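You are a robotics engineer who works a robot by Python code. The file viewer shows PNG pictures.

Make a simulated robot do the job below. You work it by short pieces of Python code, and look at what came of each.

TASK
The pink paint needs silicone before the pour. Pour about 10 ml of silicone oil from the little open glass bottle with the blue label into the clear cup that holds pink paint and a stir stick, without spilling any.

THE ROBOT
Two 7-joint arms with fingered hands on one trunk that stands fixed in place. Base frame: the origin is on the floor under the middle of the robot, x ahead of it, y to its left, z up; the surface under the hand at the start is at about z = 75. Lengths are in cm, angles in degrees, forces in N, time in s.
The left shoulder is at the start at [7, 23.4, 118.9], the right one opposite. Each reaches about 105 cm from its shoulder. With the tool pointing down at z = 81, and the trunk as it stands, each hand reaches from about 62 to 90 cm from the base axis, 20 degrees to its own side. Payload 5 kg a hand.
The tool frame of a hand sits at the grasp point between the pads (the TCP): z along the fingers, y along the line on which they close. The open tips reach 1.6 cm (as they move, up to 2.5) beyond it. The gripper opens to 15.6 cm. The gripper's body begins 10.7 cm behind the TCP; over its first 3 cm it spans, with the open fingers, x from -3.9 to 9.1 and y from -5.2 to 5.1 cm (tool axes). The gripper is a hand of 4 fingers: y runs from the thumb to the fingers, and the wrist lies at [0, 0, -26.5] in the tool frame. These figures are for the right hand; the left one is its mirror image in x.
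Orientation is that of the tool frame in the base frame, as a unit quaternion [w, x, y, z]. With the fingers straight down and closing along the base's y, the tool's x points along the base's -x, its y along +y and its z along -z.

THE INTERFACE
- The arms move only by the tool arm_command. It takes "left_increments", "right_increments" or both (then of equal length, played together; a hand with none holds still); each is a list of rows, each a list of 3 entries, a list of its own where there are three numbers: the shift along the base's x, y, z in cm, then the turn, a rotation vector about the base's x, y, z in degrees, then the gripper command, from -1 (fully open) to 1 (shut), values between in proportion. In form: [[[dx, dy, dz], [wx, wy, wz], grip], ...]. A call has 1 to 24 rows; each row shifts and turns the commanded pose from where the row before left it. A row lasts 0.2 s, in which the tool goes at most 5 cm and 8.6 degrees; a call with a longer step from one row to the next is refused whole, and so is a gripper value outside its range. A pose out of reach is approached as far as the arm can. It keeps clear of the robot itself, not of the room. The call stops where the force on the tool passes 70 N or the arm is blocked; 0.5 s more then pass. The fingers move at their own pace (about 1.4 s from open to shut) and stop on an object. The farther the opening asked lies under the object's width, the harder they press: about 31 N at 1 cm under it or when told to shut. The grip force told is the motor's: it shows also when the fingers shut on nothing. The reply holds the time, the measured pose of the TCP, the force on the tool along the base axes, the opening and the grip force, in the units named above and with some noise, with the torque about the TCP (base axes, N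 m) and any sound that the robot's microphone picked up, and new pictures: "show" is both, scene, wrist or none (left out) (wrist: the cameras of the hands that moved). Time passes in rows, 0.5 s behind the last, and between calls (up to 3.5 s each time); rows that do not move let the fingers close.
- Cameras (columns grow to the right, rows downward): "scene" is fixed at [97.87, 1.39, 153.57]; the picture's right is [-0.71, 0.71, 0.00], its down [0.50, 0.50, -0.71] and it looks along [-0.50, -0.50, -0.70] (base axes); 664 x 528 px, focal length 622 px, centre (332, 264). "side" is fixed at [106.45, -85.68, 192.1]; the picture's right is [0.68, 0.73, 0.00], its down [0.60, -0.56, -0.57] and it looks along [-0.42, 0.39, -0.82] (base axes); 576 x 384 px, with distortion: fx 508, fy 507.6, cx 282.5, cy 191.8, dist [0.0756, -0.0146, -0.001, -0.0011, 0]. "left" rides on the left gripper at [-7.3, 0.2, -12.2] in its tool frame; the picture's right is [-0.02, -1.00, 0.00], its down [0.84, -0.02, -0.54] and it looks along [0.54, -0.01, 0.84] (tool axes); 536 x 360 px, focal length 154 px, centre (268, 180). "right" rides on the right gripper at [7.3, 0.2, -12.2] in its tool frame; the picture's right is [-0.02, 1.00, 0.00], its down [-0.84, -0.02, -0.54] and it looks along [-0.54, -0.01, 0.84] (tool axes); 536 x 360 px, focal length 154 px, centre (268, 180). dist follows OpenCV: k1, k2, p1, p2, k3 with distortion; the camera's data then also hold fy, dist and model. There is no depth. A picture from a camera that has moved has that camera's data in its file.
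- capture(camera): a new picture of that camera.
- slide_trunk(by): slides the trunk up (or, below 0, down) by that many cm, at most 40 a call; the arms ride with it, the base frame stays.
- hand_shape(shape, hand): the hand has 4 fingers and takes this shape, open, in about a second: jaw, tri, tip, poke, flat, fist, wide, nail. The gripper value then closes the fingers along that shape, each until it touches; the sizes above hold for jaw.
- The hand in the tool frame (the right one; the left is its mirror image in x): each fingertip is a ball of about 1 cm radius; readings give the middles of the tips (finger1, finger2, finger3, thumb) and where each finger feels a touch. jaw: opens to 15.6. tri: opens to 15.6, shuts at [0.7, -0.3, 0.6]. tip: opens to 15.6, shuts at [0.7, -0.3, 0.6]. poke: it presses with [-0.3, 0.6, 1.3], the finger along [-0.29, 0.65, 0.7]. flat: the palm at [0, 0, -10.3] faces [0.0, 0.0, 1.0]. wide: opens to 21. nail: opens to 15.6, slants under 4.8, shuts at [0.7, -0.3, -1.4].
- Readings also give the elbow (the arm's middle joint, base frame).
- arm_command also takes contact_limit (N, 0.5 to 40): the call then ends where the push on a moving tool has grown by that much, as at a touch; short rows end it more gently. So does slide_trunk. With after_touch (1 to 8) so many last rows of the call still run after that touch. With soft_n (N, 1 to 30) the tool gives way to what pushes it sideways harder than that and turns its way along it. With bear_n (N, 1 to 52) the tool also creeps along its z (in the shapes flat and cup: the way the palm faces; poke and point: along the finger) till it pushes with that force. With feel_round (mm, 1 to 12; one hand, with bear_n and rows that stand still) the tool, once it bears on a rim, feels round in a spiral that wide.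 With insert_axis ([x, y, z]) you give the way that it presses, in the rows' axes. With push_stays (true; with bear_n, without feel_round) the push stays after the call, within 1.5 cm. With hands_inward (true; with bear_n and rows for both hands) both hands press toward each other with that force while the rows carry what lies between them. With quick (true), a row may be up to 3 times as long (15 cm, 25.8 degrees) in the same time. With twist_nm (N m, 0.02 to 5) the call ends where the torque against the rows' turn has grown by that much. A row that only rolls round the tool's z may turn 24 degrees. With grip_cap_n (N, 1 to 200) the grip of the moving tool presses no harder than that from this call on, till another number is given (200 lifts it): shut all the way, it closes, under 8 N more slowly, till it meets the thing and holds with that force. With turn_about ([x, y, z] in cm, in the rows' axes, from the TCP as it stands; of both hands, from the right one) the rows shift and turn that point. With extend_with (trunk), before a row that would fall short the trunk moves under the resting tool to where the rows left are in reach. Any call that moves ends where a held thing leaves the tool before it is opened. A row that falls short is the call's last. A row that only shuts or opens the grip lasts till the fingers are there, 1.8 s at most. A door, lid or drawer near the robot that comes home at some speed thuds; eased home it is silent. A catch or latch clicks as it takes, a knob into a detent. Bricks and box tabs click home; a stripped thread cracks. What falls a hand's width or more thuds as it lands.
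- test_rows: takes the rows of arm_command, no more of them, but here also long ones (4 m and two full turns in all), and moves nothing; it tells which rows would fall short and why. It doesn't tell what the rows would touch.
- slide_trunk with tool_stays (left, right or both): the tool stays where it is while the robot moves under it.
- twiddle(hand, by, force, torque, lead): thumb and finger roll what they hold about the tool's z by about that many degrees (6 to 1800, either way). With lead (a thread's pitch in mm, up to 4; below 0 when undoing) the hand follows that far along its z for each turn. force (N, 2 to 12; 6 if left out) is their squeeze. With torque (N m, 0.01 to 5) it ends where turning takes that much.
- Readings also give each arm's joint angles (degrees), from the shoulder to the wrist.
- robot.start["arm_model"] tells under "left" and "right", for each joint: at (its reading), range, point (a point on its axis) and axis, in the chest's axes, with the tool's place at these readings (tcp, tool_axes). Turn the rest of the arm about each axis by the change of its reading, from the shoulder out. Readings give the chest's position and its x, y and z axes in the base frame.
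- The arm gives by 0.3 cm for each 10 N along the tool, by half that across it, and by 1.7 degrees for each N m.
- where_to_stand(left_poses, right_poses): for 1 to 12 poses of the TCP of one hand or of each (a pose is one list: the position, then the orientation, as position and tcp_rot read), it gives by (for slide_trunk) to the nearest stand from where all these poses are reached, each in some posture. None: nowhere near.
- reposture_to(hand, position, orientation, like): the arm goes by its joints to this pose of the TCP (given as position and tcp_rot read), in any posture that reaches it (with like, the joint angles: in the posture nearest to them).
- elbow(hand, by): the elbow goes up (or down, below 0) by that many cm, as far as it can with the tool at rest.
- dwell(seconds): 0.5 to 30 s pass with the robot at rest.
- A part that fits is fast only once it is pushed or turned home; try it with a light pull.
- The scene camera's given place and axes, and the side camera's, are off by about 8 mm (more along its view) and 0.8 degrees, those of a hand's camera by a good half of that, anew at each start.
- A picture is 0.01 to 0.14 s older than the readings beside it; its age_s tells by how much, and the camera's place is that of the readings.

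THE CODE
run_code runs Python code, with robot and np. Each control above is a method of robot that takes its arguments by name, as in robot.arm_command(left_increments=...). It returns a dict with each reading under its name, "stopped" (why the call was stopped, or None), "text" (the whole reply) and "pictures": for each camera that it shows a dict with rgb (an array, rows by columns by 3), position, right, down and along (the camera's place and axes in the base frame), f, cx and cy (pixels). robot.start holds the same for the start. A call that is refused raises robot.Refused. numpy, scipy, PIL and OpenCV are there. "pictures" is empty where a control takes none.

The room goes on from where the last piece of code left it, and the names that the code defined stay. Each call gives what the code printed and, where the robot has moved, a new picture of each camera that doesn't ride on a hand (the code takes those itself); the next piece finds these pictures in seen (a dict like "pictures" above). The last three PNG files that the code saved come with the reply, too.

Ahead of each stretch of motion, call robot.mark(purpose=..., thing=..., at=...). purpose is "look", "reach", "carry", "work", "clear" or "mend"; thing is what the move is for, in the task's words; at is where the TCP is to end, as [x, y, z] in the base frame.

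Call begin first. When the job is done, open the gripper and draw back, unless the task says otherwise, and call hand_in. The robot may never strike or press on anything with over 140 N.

Request:
begin()

```text
The code runs in /workdir/runs/start0.
t: 0.0
left_position: [52.7, -9.24, 112.53]
left_tcp_rot: [0.001, 0.0, 1.0, -0.001]
left_ft_force: [0.4, 0.5, -0.4]
left_ft_torque: [0.0, 0.02, 0.0]
left_width: 15.6
left_grip_force: 0.0
left_shape: jaw
left_fingertips: [[-2.17, 8.87, 0.59], [2.18, 8.77, 0.56], [2.16, -8.76, 0.59], [-2.21, -8.82, 0.59]]
left_joint angles: [108.5, 16.5, -86.8, 81.3, -73.5, 100.8, -23.1]
left_elbow: [39.83, 30.19, 130.08]
right_position: [48.79, -55.63, 110.25]
right_tcp_rot: [0.0, 0.0, 1.0, 0.0]
right_ft_force: [-0.8, 0.1, 0.7]
right_ft_torque: [0.01, -0.01, 0.01]
right_width: 15.57
right_grip_force: 0.0
right_shape: jaw
right_fingertips: [[2.19, 8.69, 0.62], [-2.18, 8.7, 0.57], [-2.16, -8.68, 0.69], [2.21, -8.72, 0.6]]
right_joint angles: [19.0, 104.9, -8.6, 89.7, -75.7, 100.7, 87.5]
right_elbow: [7.15, -57.37, 127.94]
trunk travel left (down, up): [-57.5, 36.5]
chest position: [-0.0, -0.09, 119.04]
chest axes: [[1.0, 0.0002, -0.0001], [-0.0002, 1.0, 0.0003], [0.0001, -0.0003, 1.0]]
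at 0 s; pictures: scene, side
```

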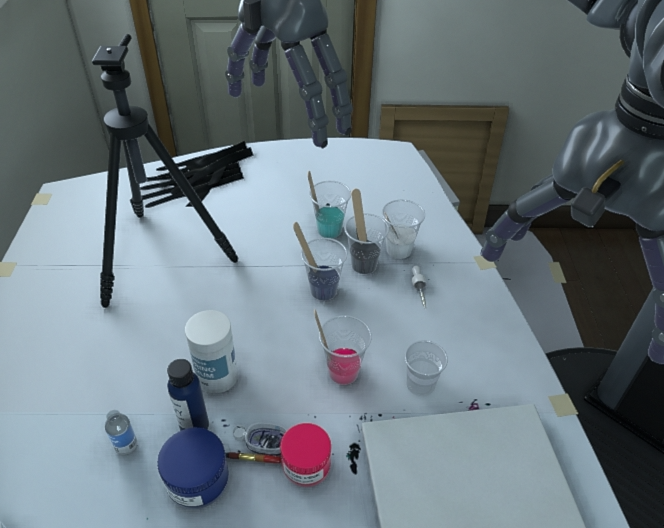

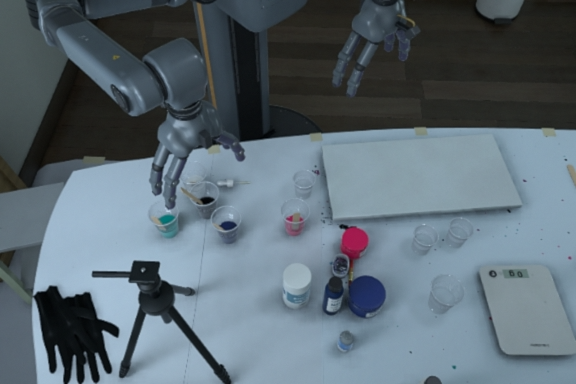

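```python
from PIL import Image
import cv2, json
print(robot.start.keys())
S=robot.start
for k,v in S['pictures'].items():
    print(k,{a:(b if a!='rgb' else b.shape) for a,b in v.items()})
print(S['arm_model'])
def crop(im,box,s,name):
    I=Image.fromarray(im).crop(box); I=I.resize((I.width*s,I.height*s),Image.BICUBIC); I.save(name)
P=S['pictures']
crop(P['scene']['rgb'],(80,290,260,520),5,'a.png')
crop(P['side']['rgb'],(260,170,420,380),5,'b.png')
crop(P['scene']['rgb'],(290,290,470,420),6,'c.png')
```

```text
dict_keys(['stopped', 'text', 't', 'left_position', 'left_tcp_rot', 'left_ft_force', 'left_ft_torque', 'left_width', 'left_grip_force', 'left_shape', 'left_fingertips', 'left_joint angles', 'left_elbow', 'right_position', 'right_tcp_rot', 'right_ft_force', 'right_ft_torque', 'right_width', 'right_grip_force', 'right_shape', 'right_fingertips', 'right_joint angles', 'right_elbow', 'trunk travel left (down, up)', 'chest position', 'chest axes', 'pictures', 'arm_model'])
scene {'position': array([ 97.87,   1.39, 153.57]), 'right': array([-0.7057,  0.7086,  0.    ]), 'down': array([ 0.498 ,  0.4959, -0.7114]), 'along': array([-0.5041, -0.502 , -0.7028]), 'f': 622.0, 'cx': 332.0, 'cy': 264.0, 'age_s': 0.071, 'rgb': (528, 664, 3)}
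right {'position': array([ 41.4 , -55.54, 122.44]), 'right': array([ 2.500e-02,  9.997e-01, -2.000e-04]), 'down': array([ 0.8384, -0.0209,  0.5447]), 'along': array([ 0.5446, -0.0137, -0.8386]), 'f': 153.7, 'cx': 268.0, 'cy': 180.0, 'age_s': 0.075, 'rgb': (360, 536, 3)}
left {'position': array([ 60.16,  -9.17, 124.7 ]), 'right': array([ 2.550e-02, -9.997e-01,  2.000e-04]), 'down': array([-0.8391, -0.0214,  0.5435]), 'along': array([-0.5434, -0.0141, -0.8394]), 'f': 153.7, 'cx': 268.0, 'cy': 180.0, 'age_s': 0.081, 'rgb': (360, 536, 3)}
side {'position': array([106.45, -85.68, 192.1 ]), 'right': array([0.6791, 0.734 , 0.    ]), 'down': array([ 0.6034, -0.5583, -0.5693]), 'along': array([-0.4179,  0.3867, -0.8221]), 'f': 508.0, 'cx': 282.5, 'cy': 191.8, 'fy': 507.6, 'dist': array([ 0.0756, -0.0146, -0.001 , -0.0011,  0.    ]), 'model': 'radial', 'age_s': 0.063, 'rgb': (384, 576, 3)}
{'left': {'at': [108.53, 16.49, -86.76, 81.26, -73.49, 100.83, -23.06], 'range': [[-66.0, 170.0], [-23.0, 147.0], [-147.0, 147.0], [2.0, 144.0], [-164.0, 164.0], [-115.0, 115.0], [-172.0, 172.0]], 'point': [[6.98, 15.73, 0.01], [6.98, 23.39, 0.0], [16.57, 26.38, 3.22], [39.75, 30.23, 11.18], [47.8, 19.41, 14.65], [52.65, -9.2, 20.07], [52.65, -9.21, 14.57]], 'axis': [[0.0, -1.0, 0.0003], [-0.3179, 0.0002, 0.9481], [-0.9091, -0.284, -0.3047], [0.3326, -0.0544, -0.9415], [-0.386, 0.903, -0.1885], [0.9195, 0.3931, 0.0003], [-0.0006, 0.0005, 1.0]], 'slides': [False, False, False, False, False, False, False], 'tcp': [52.67, -9.22, -6.39], 'tool_axes': [[-1.0, -0.0016, -0.0006], [-0.0016, 1.0, -0.0005], [0.0006, -0.0005, -1.0]]}, 'right': {'at': [19.01, 104.88, -8.6, 89.74, -75.75, 100.74, 87.5], 'range': [[-66.0, 170.0], [-23.0, 147.0], [-147.0, 147.0], [2.0, 144.0], [-164.0, 164.0], [-115.0, 115.0],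 [-172.0, 172.0]], 'point': [[6.98, -15.67, 0.01], [6.98, -23.33, 0.01], [6.1, -33.52, 2.58], [7.27, -57.42, 9.16], [20.25, -61.16, 12.48], [48.75, -55.61, 17.84], [48.75, -55.61, 12.34]], 'axis': [[0.0, -1.0, 0.0003], [-0.9454, -0.0001, -0.3258], [-0.0836, -0.9664, 0.243], [-0.1699, 0.2541, 0.9521], [0.9815, -0.0427, 0.1866], [0.0435, 0.9991, -0.0003], [0.0001, -0.0003, -1.0]], 'slides': [False, False, False, False, False, False, False], 'tcp': [48.76, -55.62, -8.62], 'tool_axes': [[-1.0, -0.0002, -0.0001], [-0.0002, 1.0, -0.0003], [0.0001, -0.0003, -1.0]]}}
at 0 s; pictures: a.png, b.png, c.png
```

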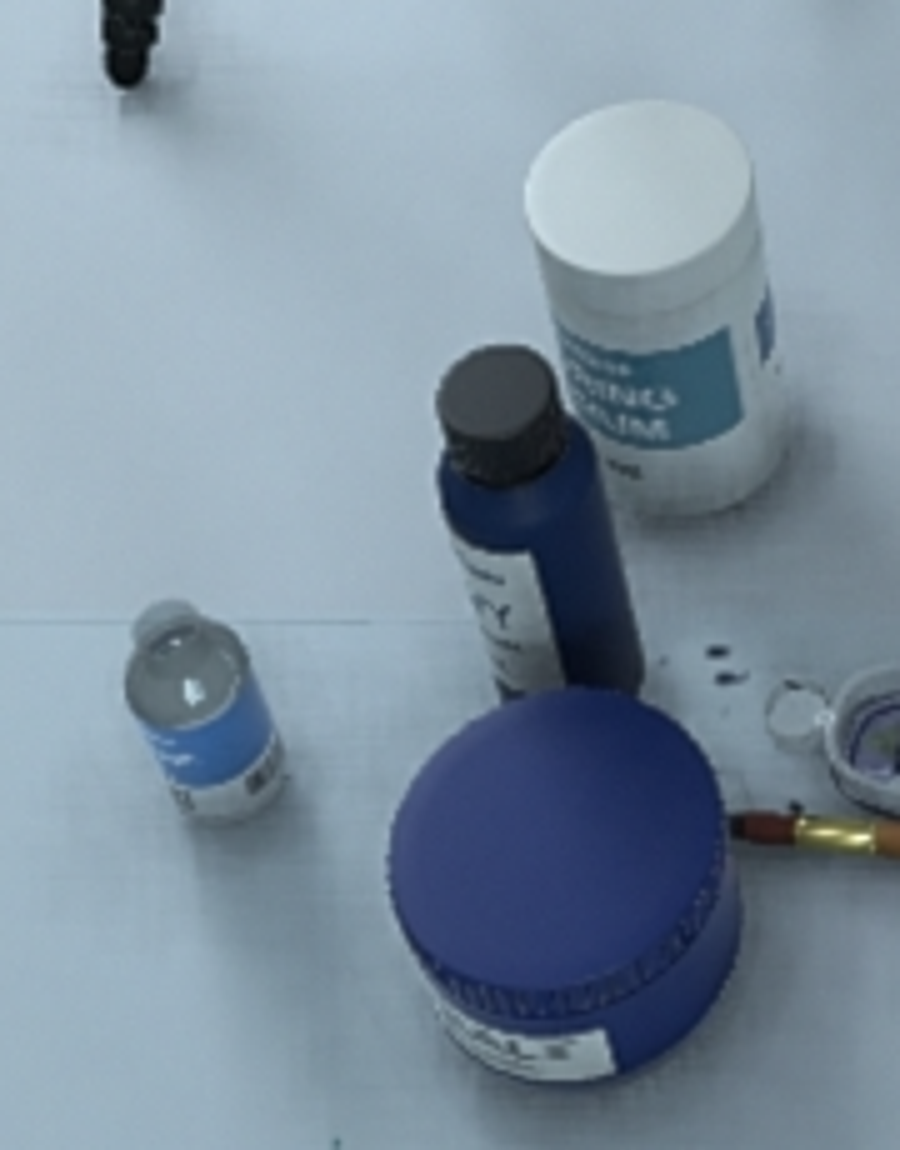

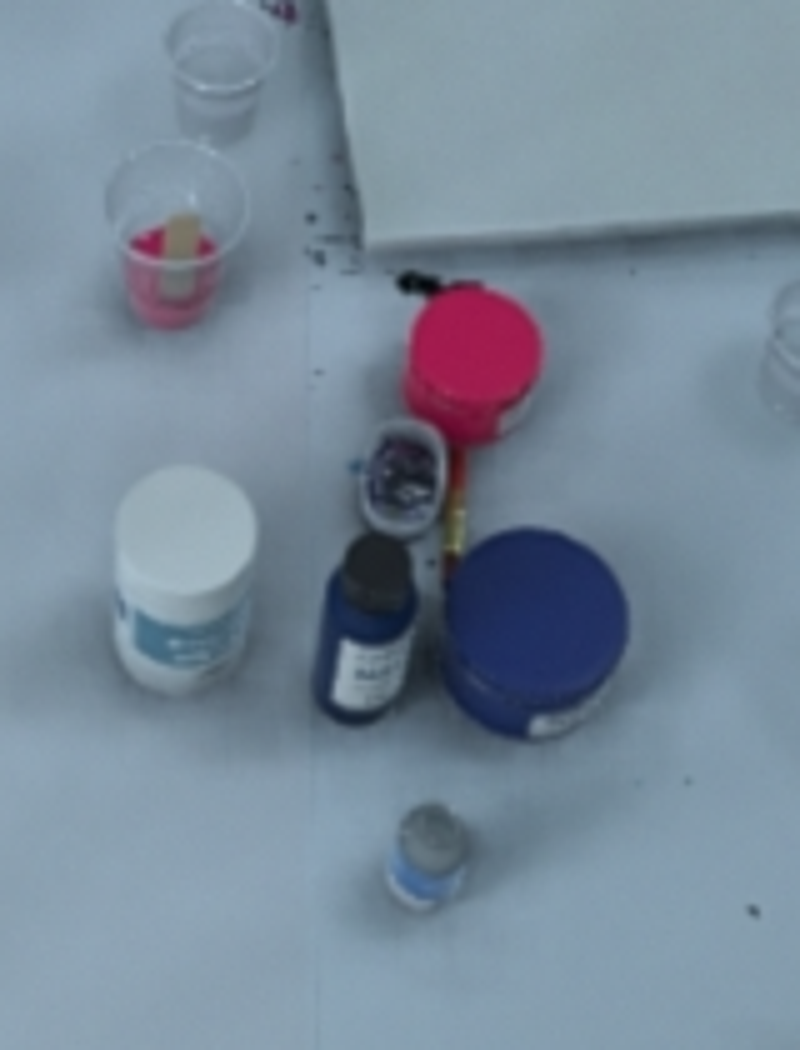

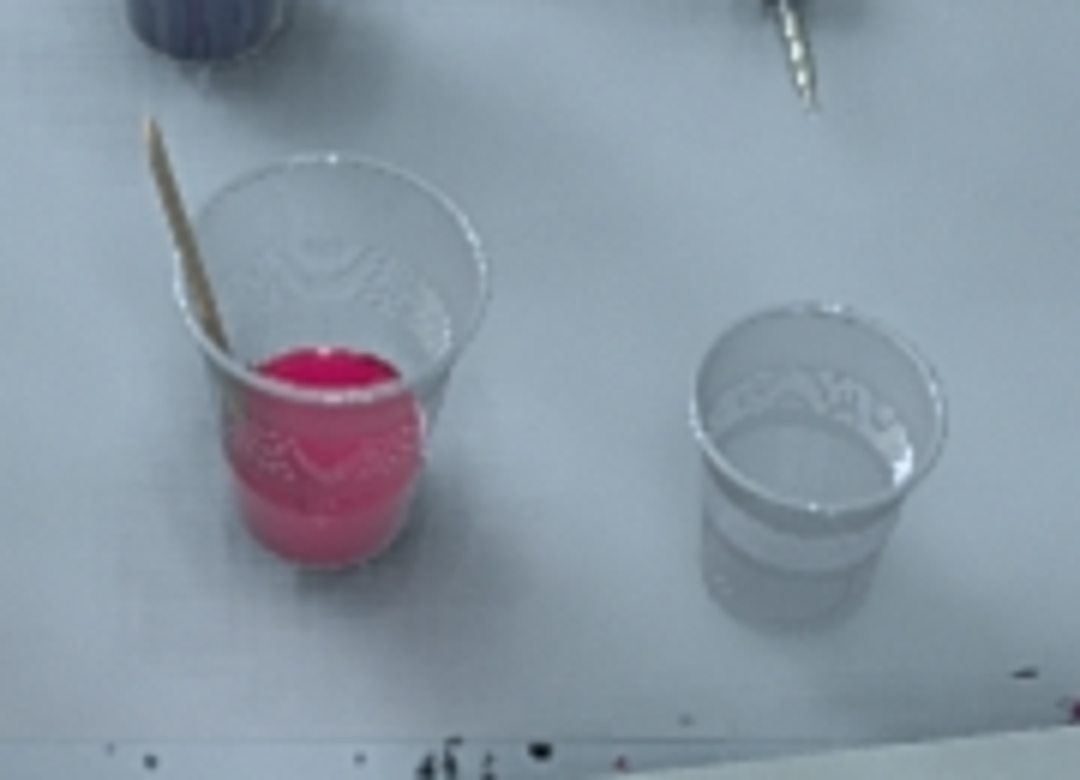

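```python
def ray(c,u,v):
    if 'dist' in c:
        K=np.array([[c['f'],0,c['cx']],[0,c['fy'],c['cy']],[0,0,1.]])
        x,y=cv2.undistortPoints(np.array([[[u,v]]],float),K,np.array(c['dist']))[0,0]
    else:
        x=(u-c['cx'])/c['f'];y=(v-c['cy'])/c['f']
    d=np.array(c['along'])+x*np.array(c['right'])+y*np.array(c['down'])
    return np.array(c['position'],float),d/np.linalg.norm(d)
def onz(c,u,v,z):
    o,d=ray(c,u,v); return o+d*(z-o[2])/d[2]
def proj(c,p):
    p=np.atleast_2d(np.array(p,float))-c['position']
    X=p@c['right'];Y=p@c['down'];Z=p@c['along']
    x=X/Z;y=Y/Z
    if 'dist' in c:
        k1,k2,p1,p2,k3=c['dist'];r2=x*x+y*y
        f=1+k1*r2+k2*r2**2+k3*r2**3
        x,y=x*f+2*p1*x*y+p2*(r2+2*x*x),y*f+p1*(r2+2*y*y)+2*p2*x*y
        return np.c_[c['cx']+c['f']*x,c['cy']+c['fy']*y].squeeze()
    return np.c_[c['cx']+c['f']*x,c['cy']+c['f']*y].squeeze()
def tri(*obs):
    A=np.zeros((3,3));b=np.zeros(3);R=[]
    for c,u,v in obs:
        o,d=ray(c,u,v);M=np.eye(3)-np.outer(d,d);A+=M;b+=M@o;R.append((o,M))
    p=np.linalg.solve(A,b)
    return p.round(2),[round(float(np.linalg.norm(M@(p-o))),2) for o,M in R]
sc,sd=P['scene'],P['side']
def cs(x,y):return (sc,80+x/5-.5,290+y/5-.5)
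def cd(x,y):return (sd,260+x/5-.5,170+y/5-.5)
def cc(x,y):return (sc,290+x/6-.5,290+y/6-.5)
print('bottle top',tri(cs(166,628),cd(435,825)))
print('white top',tri(cs(640,188),cd(187,530)))
print('dark top',tri(cs(498,393),cd(378,562)))
print('blue jar top',tri(cs(557,838),cd(537,613)))
print('pink cup rim',tri(cc(332,277),cd(178,203)))
print('small cup rim',tri(cc(818,408),cd(221,48)))
print('stick top',tri(cc(150,120),cd(185,218)))
print('pink jar',tri((sc,306,445),cd(477,348)))
print('spot',tri(cc(540,750),cd(311,217)))
print('canvas corner',tri((sc,362,424),cd(365,243)))
print('bottle base',onz(*cs(228,775),75),onz(*cd(422,880),75))
crop(P['left']['rgb'],(0,0,536,360),2,'a.png')
crop(P['right']['rgb'],(0,0,536,360),2,'b.png')
crop(P['side']['rgb'],(0,0,576,384),2,'c.png')
```

```text
bottle top (array([ 87.57, -49.67,  82.65]), [0.57, 0.57])
white top (array([ 71.62, -49.42,  87.11]), [0.49, 0.49])
dark top (array([ 79.03, -45.03,  89.14]), [0.53, 0.53])
blue jar top (array([ 83.67, -38.37,  81.27]), [0.61, 0.61])
pink cup rim (array([ 57.65, -36.44,  84.5 ]), [0.33, 0.33])
small cup rim (array([ 51.03, -26.86,  82.17]), [0.33, 0.33])
stick top (array([ 60.85, -39.31,  90.18]), [0.51, 0.51])
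pink jar (array([ 72.07, -29.61,  80.65]), [0.59, 0.59])
spot (array([ 59.28, -27.77,  75.71]), [0.3, 0.3])
canvas corner (array([ 63.08, -27.77,  77.61]), [0.34, 0.34])
bottle base [ 87.08206794 -49.92172499  75.        ] [ 88.20325407 -49.49695304  75.        ]
at 0 s; pictures: a.png, b.png, c.png
```

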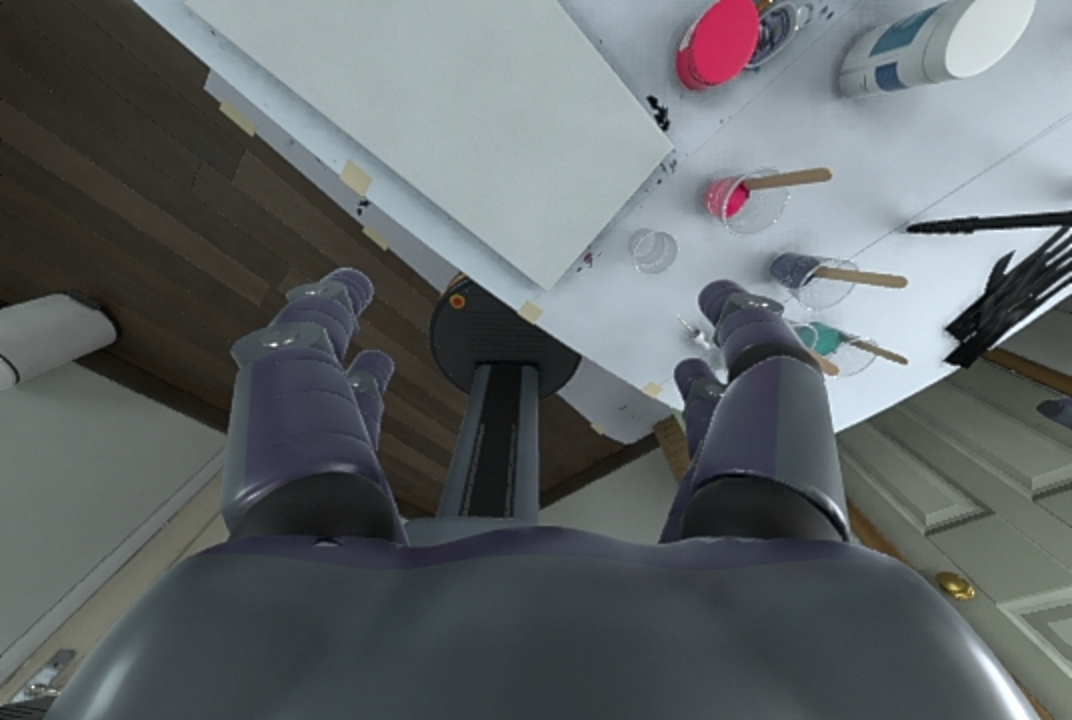

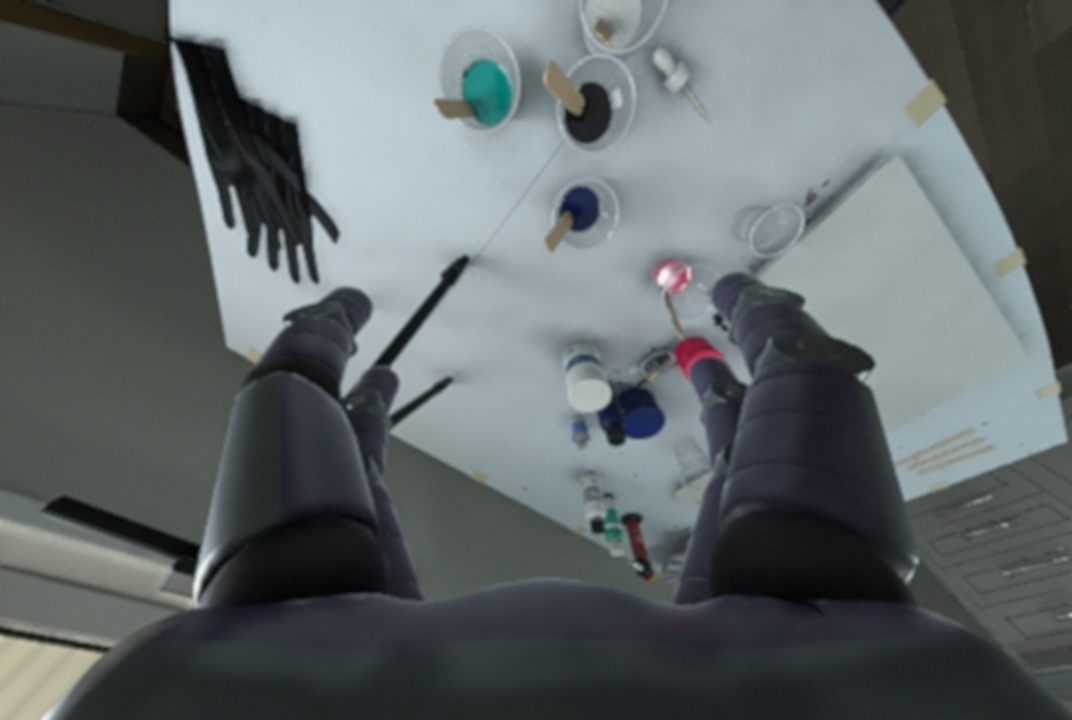

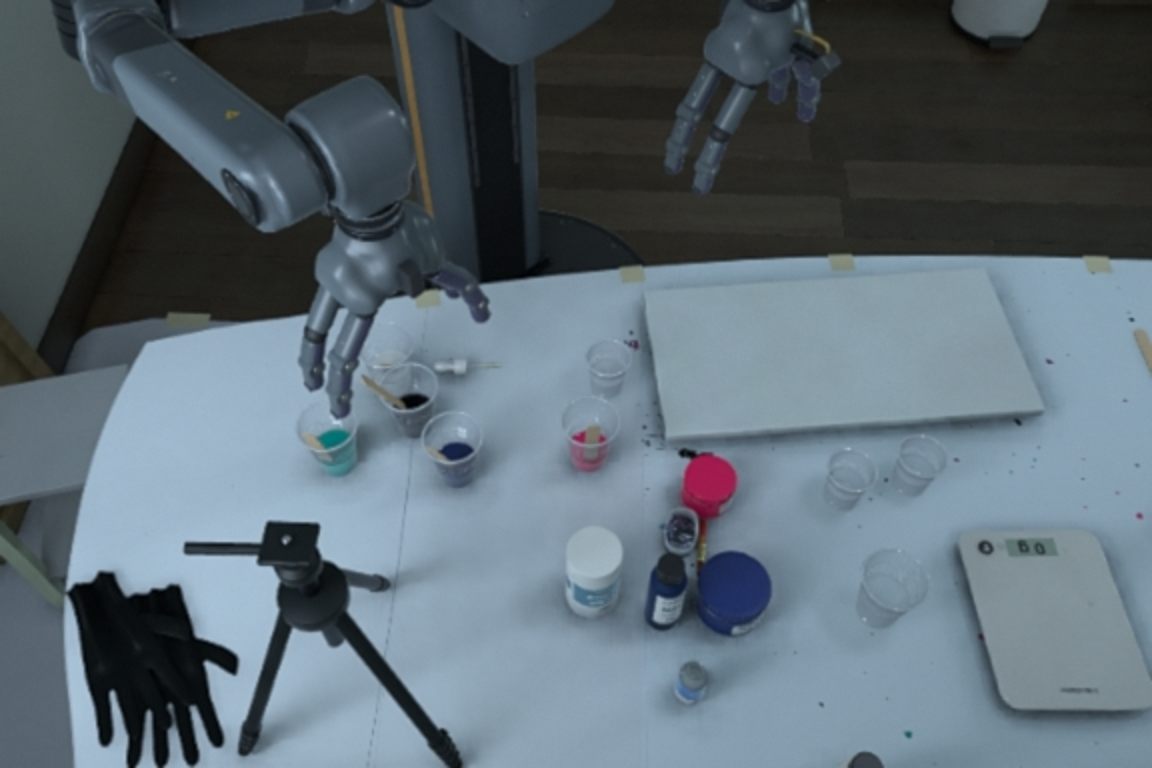

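```python
def avg(cam,n=8):
    ims=[]
    for i in range(n):
        r=robot.capture(camera=cam); c=r['pictures'][cam]; ims.append(c['rgb'].astype(float))
    c=dict(c); c['avg']=np.mean(ims,0); c['rgb']=c['avg'].round().astype(np.uint8); c['t']=r.get('t')
    return c
A0={k:avg(k,8) for k in ['scene','side','left','right']}
print([A0[k]['t'] for k in A0])
def zoom(im,box,s,name=None,stretch=True,grid=None):
    x0,y0,x1,y1=box
    a=im[y0:y1,x0:x1].astype(np.float32)
    if stretch:
        lo,hi=np.percentile(a,0.2),np.percentile(a,99.9); a=(a-lo)/(hi-lo)*255
    a=cv2.resize(a,None,fx=s,fy=s,interpolation=cv2.INTER_CUBIC).clip(0,255).astype(np.uint8)
    if name: Image.fromarray(a).save(name)
    return a
zoom(A0['scene']['avg'],(95,400,150,465),16,'a.png')
zoom(A0['side']['avg'],(325,320,365,360),22,'b.png')
zoom(A0['right']['avg'],(265,160,345,295),8,'c.png')
```

```text
[None, None, None, None]
at 0 s; pictures: a.png, b.png, c.png
```

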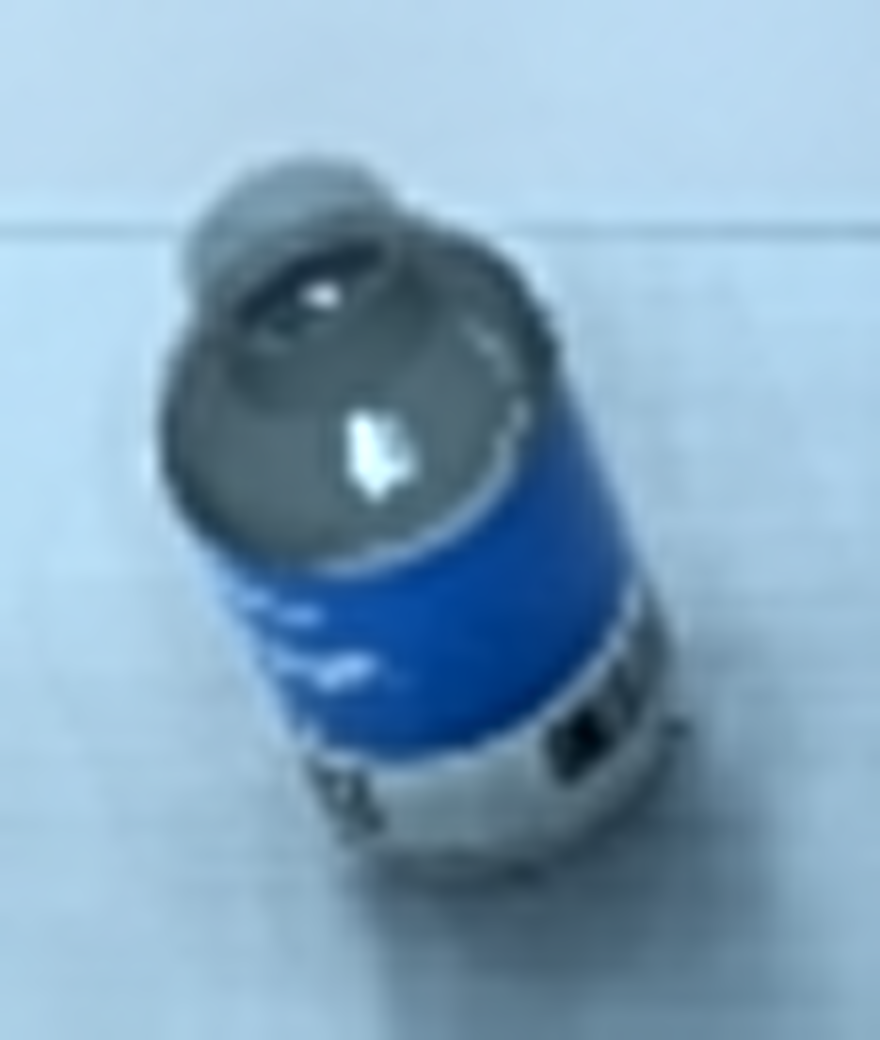

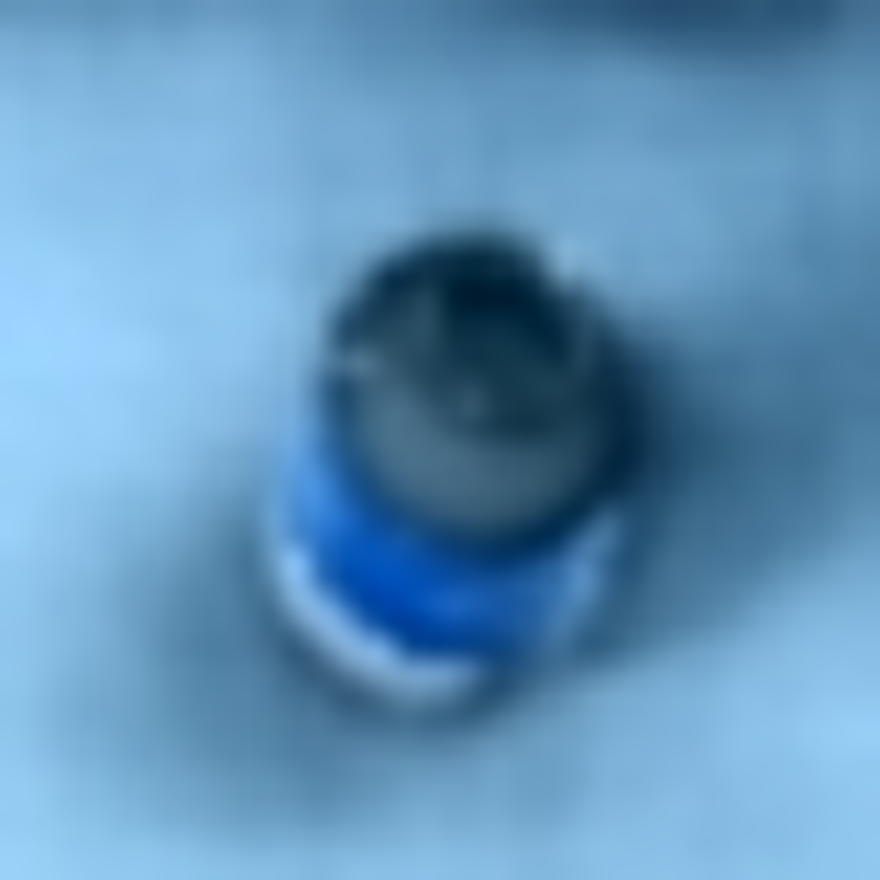

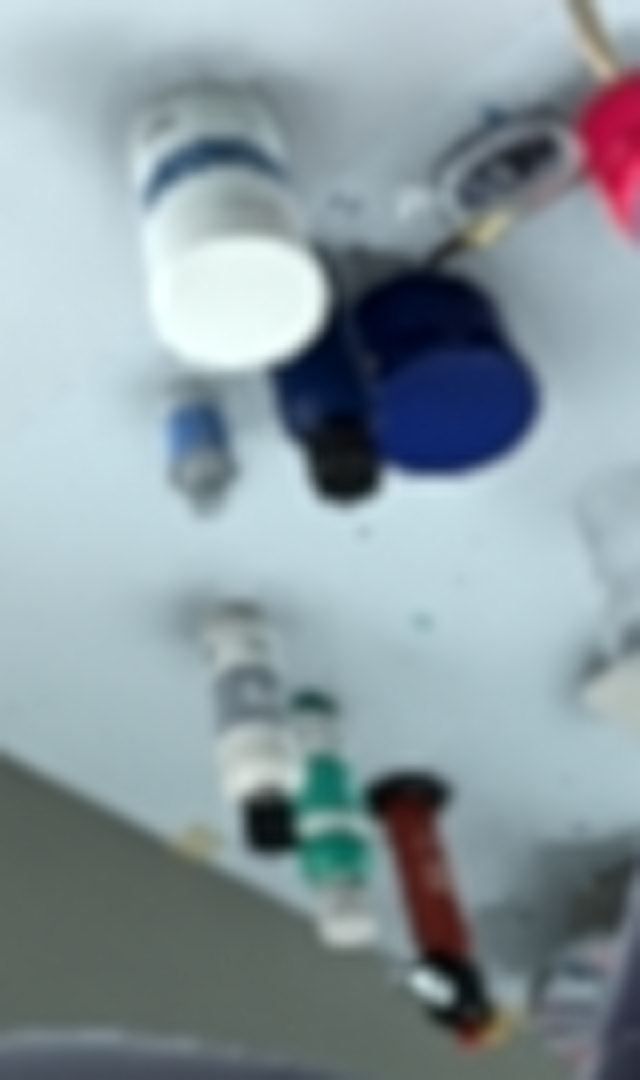

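```python
zoom(A0['scene']['avg'],(280,160,600,480),4,'a.png')
zoom(A0['side']['avg'],(140,120,400,290),5,'b.png')
zoom(A0['left']['avg'],(240,0,480,225),5,'c.png')
```

```text
at 0 s; pictures: a.png, b.png, c.png
```

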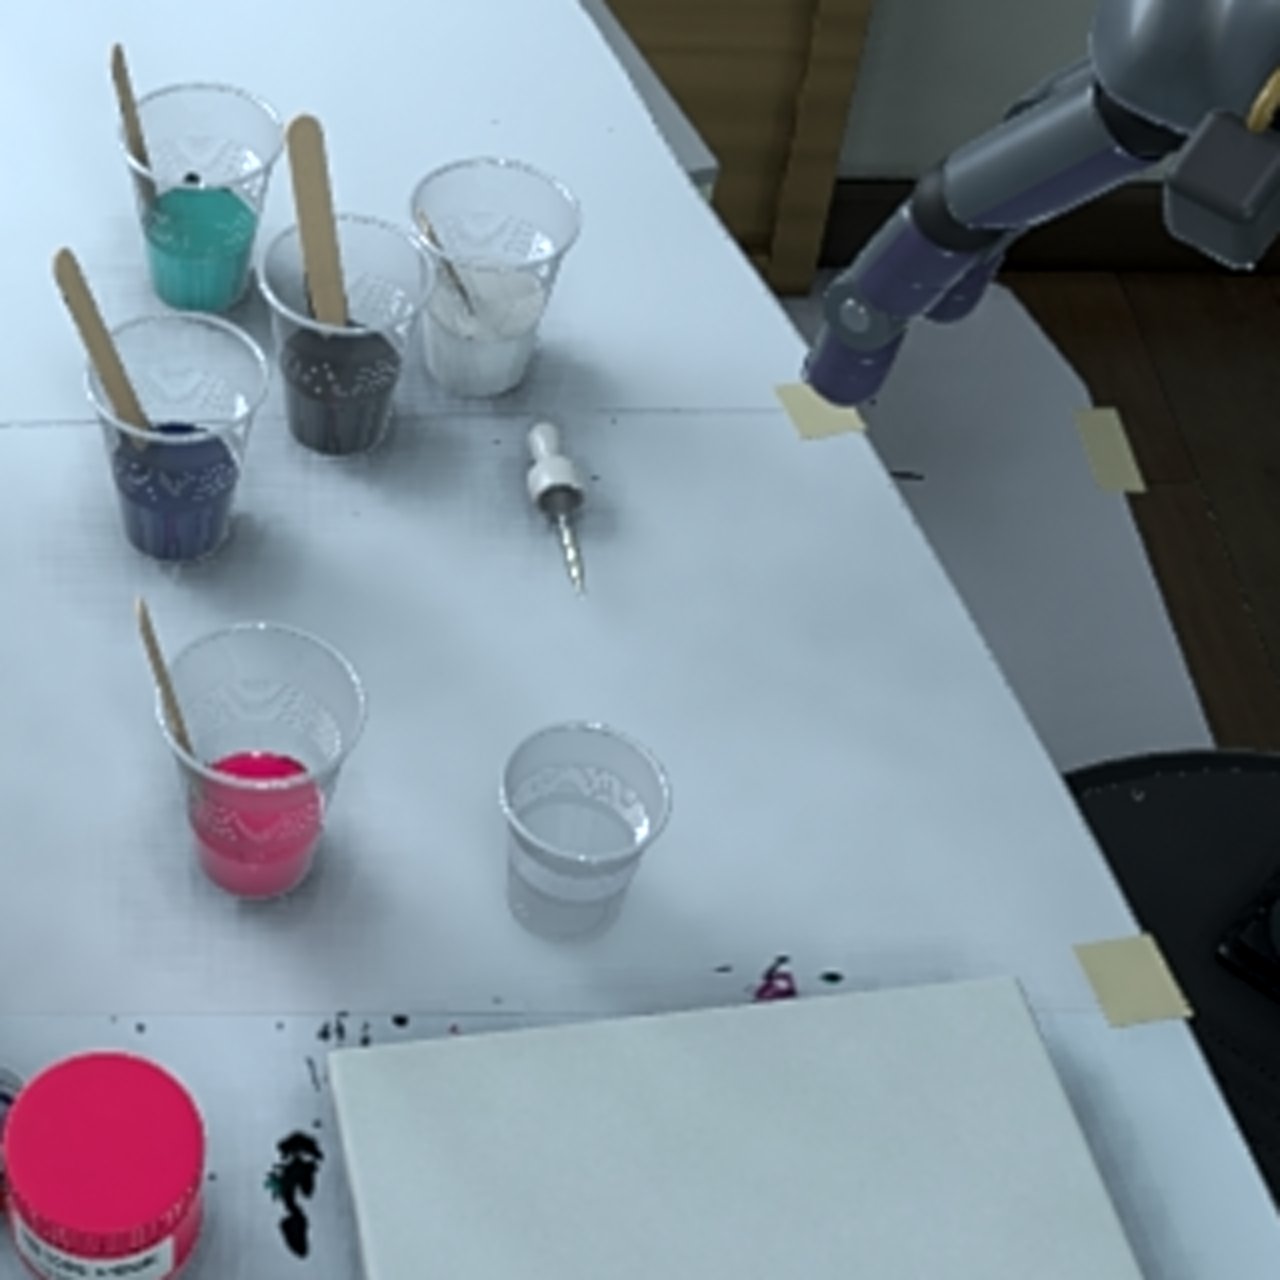

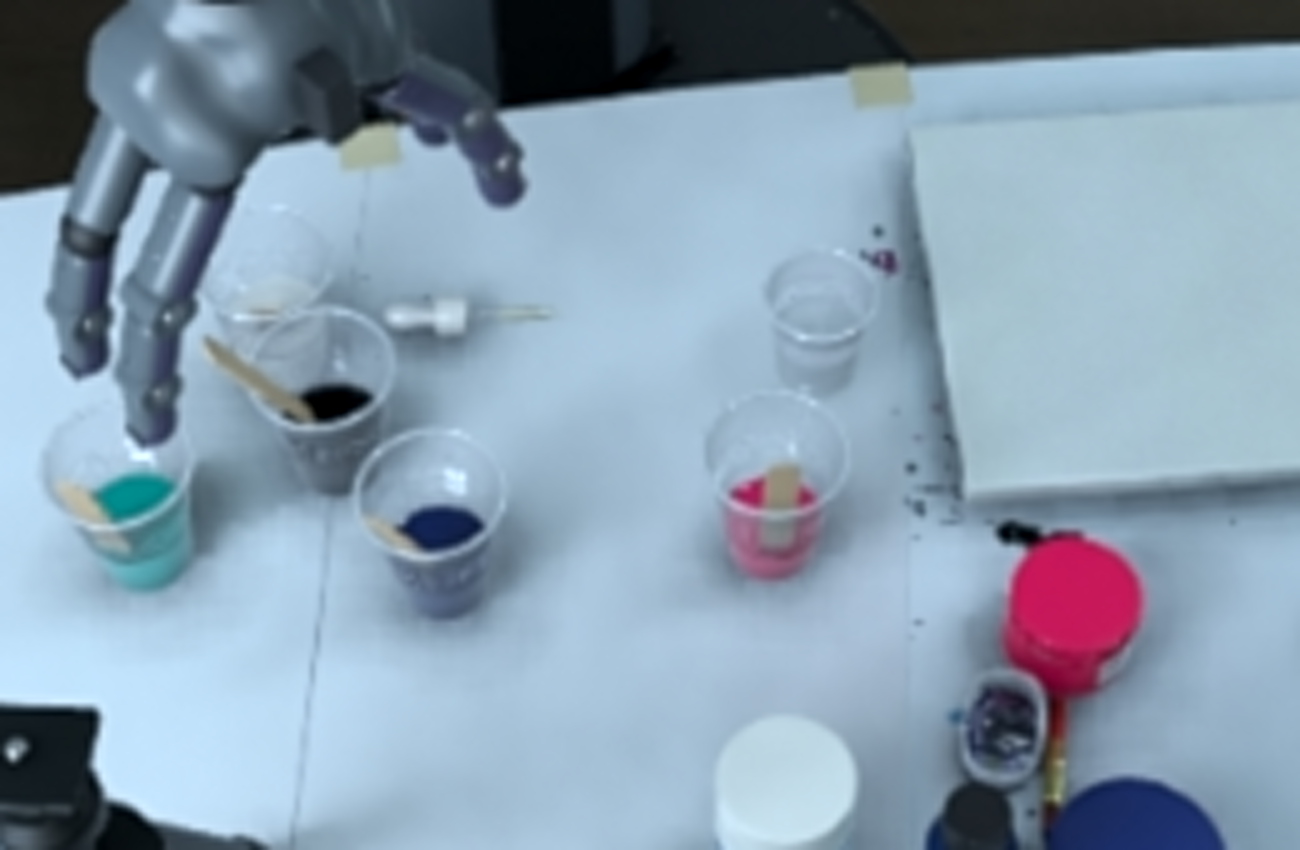

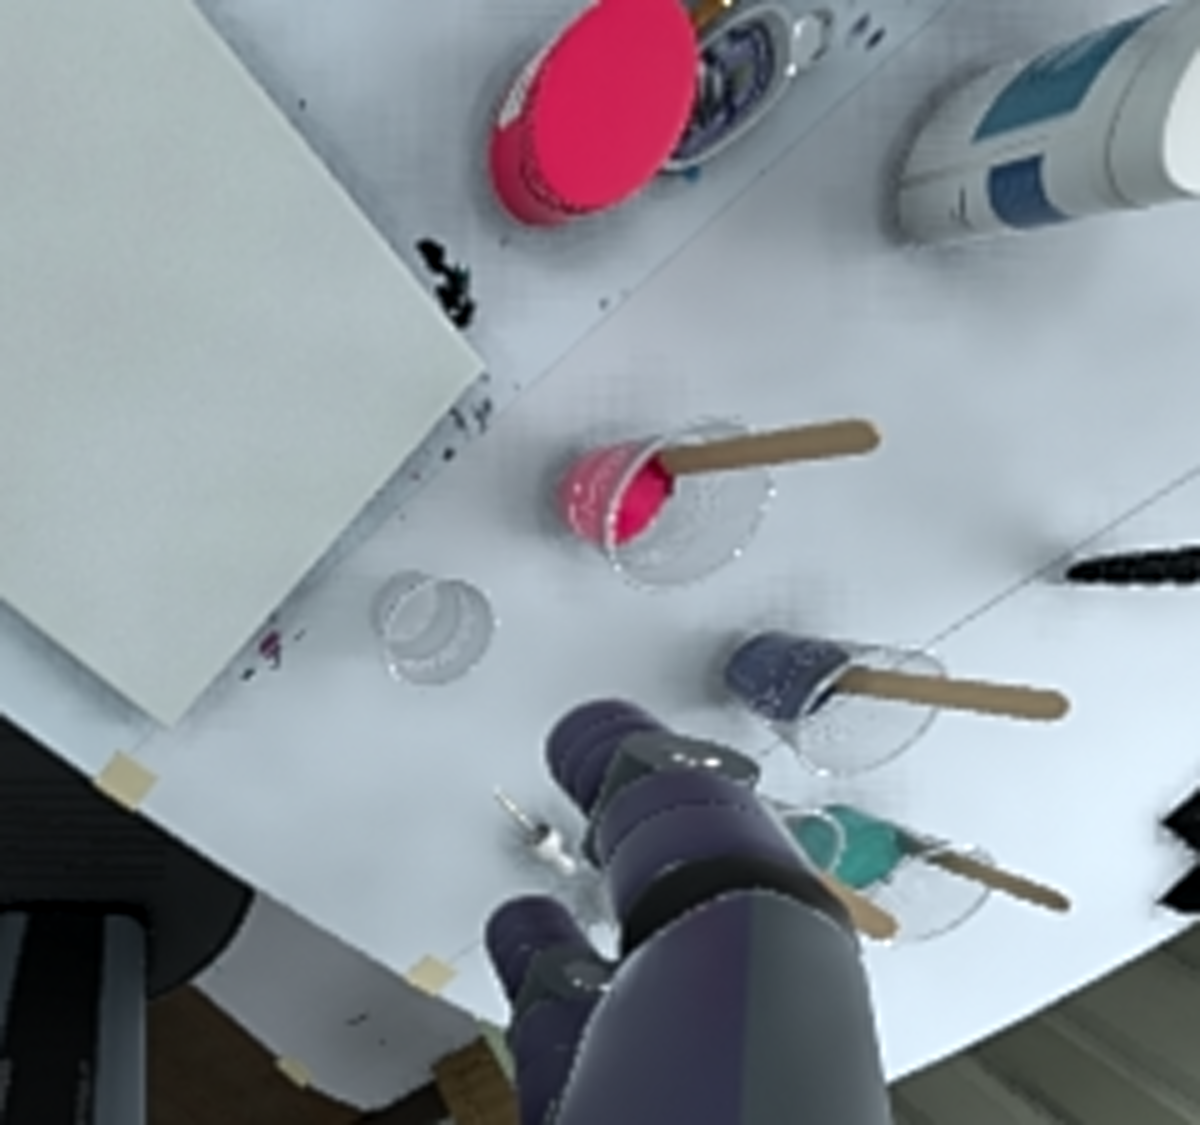

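```python
zoom(A0['right']['avg'],(190,0,536,240),4,'a.png')
zoom(A0['scene']['avg'],(0,0,360,340),3,'b.png')
zoom(A0['side']['avg'],(80,240,480,384),3,'c.png')
```

```text
at 0 s; pictures: a.png, b.png, c.png
```

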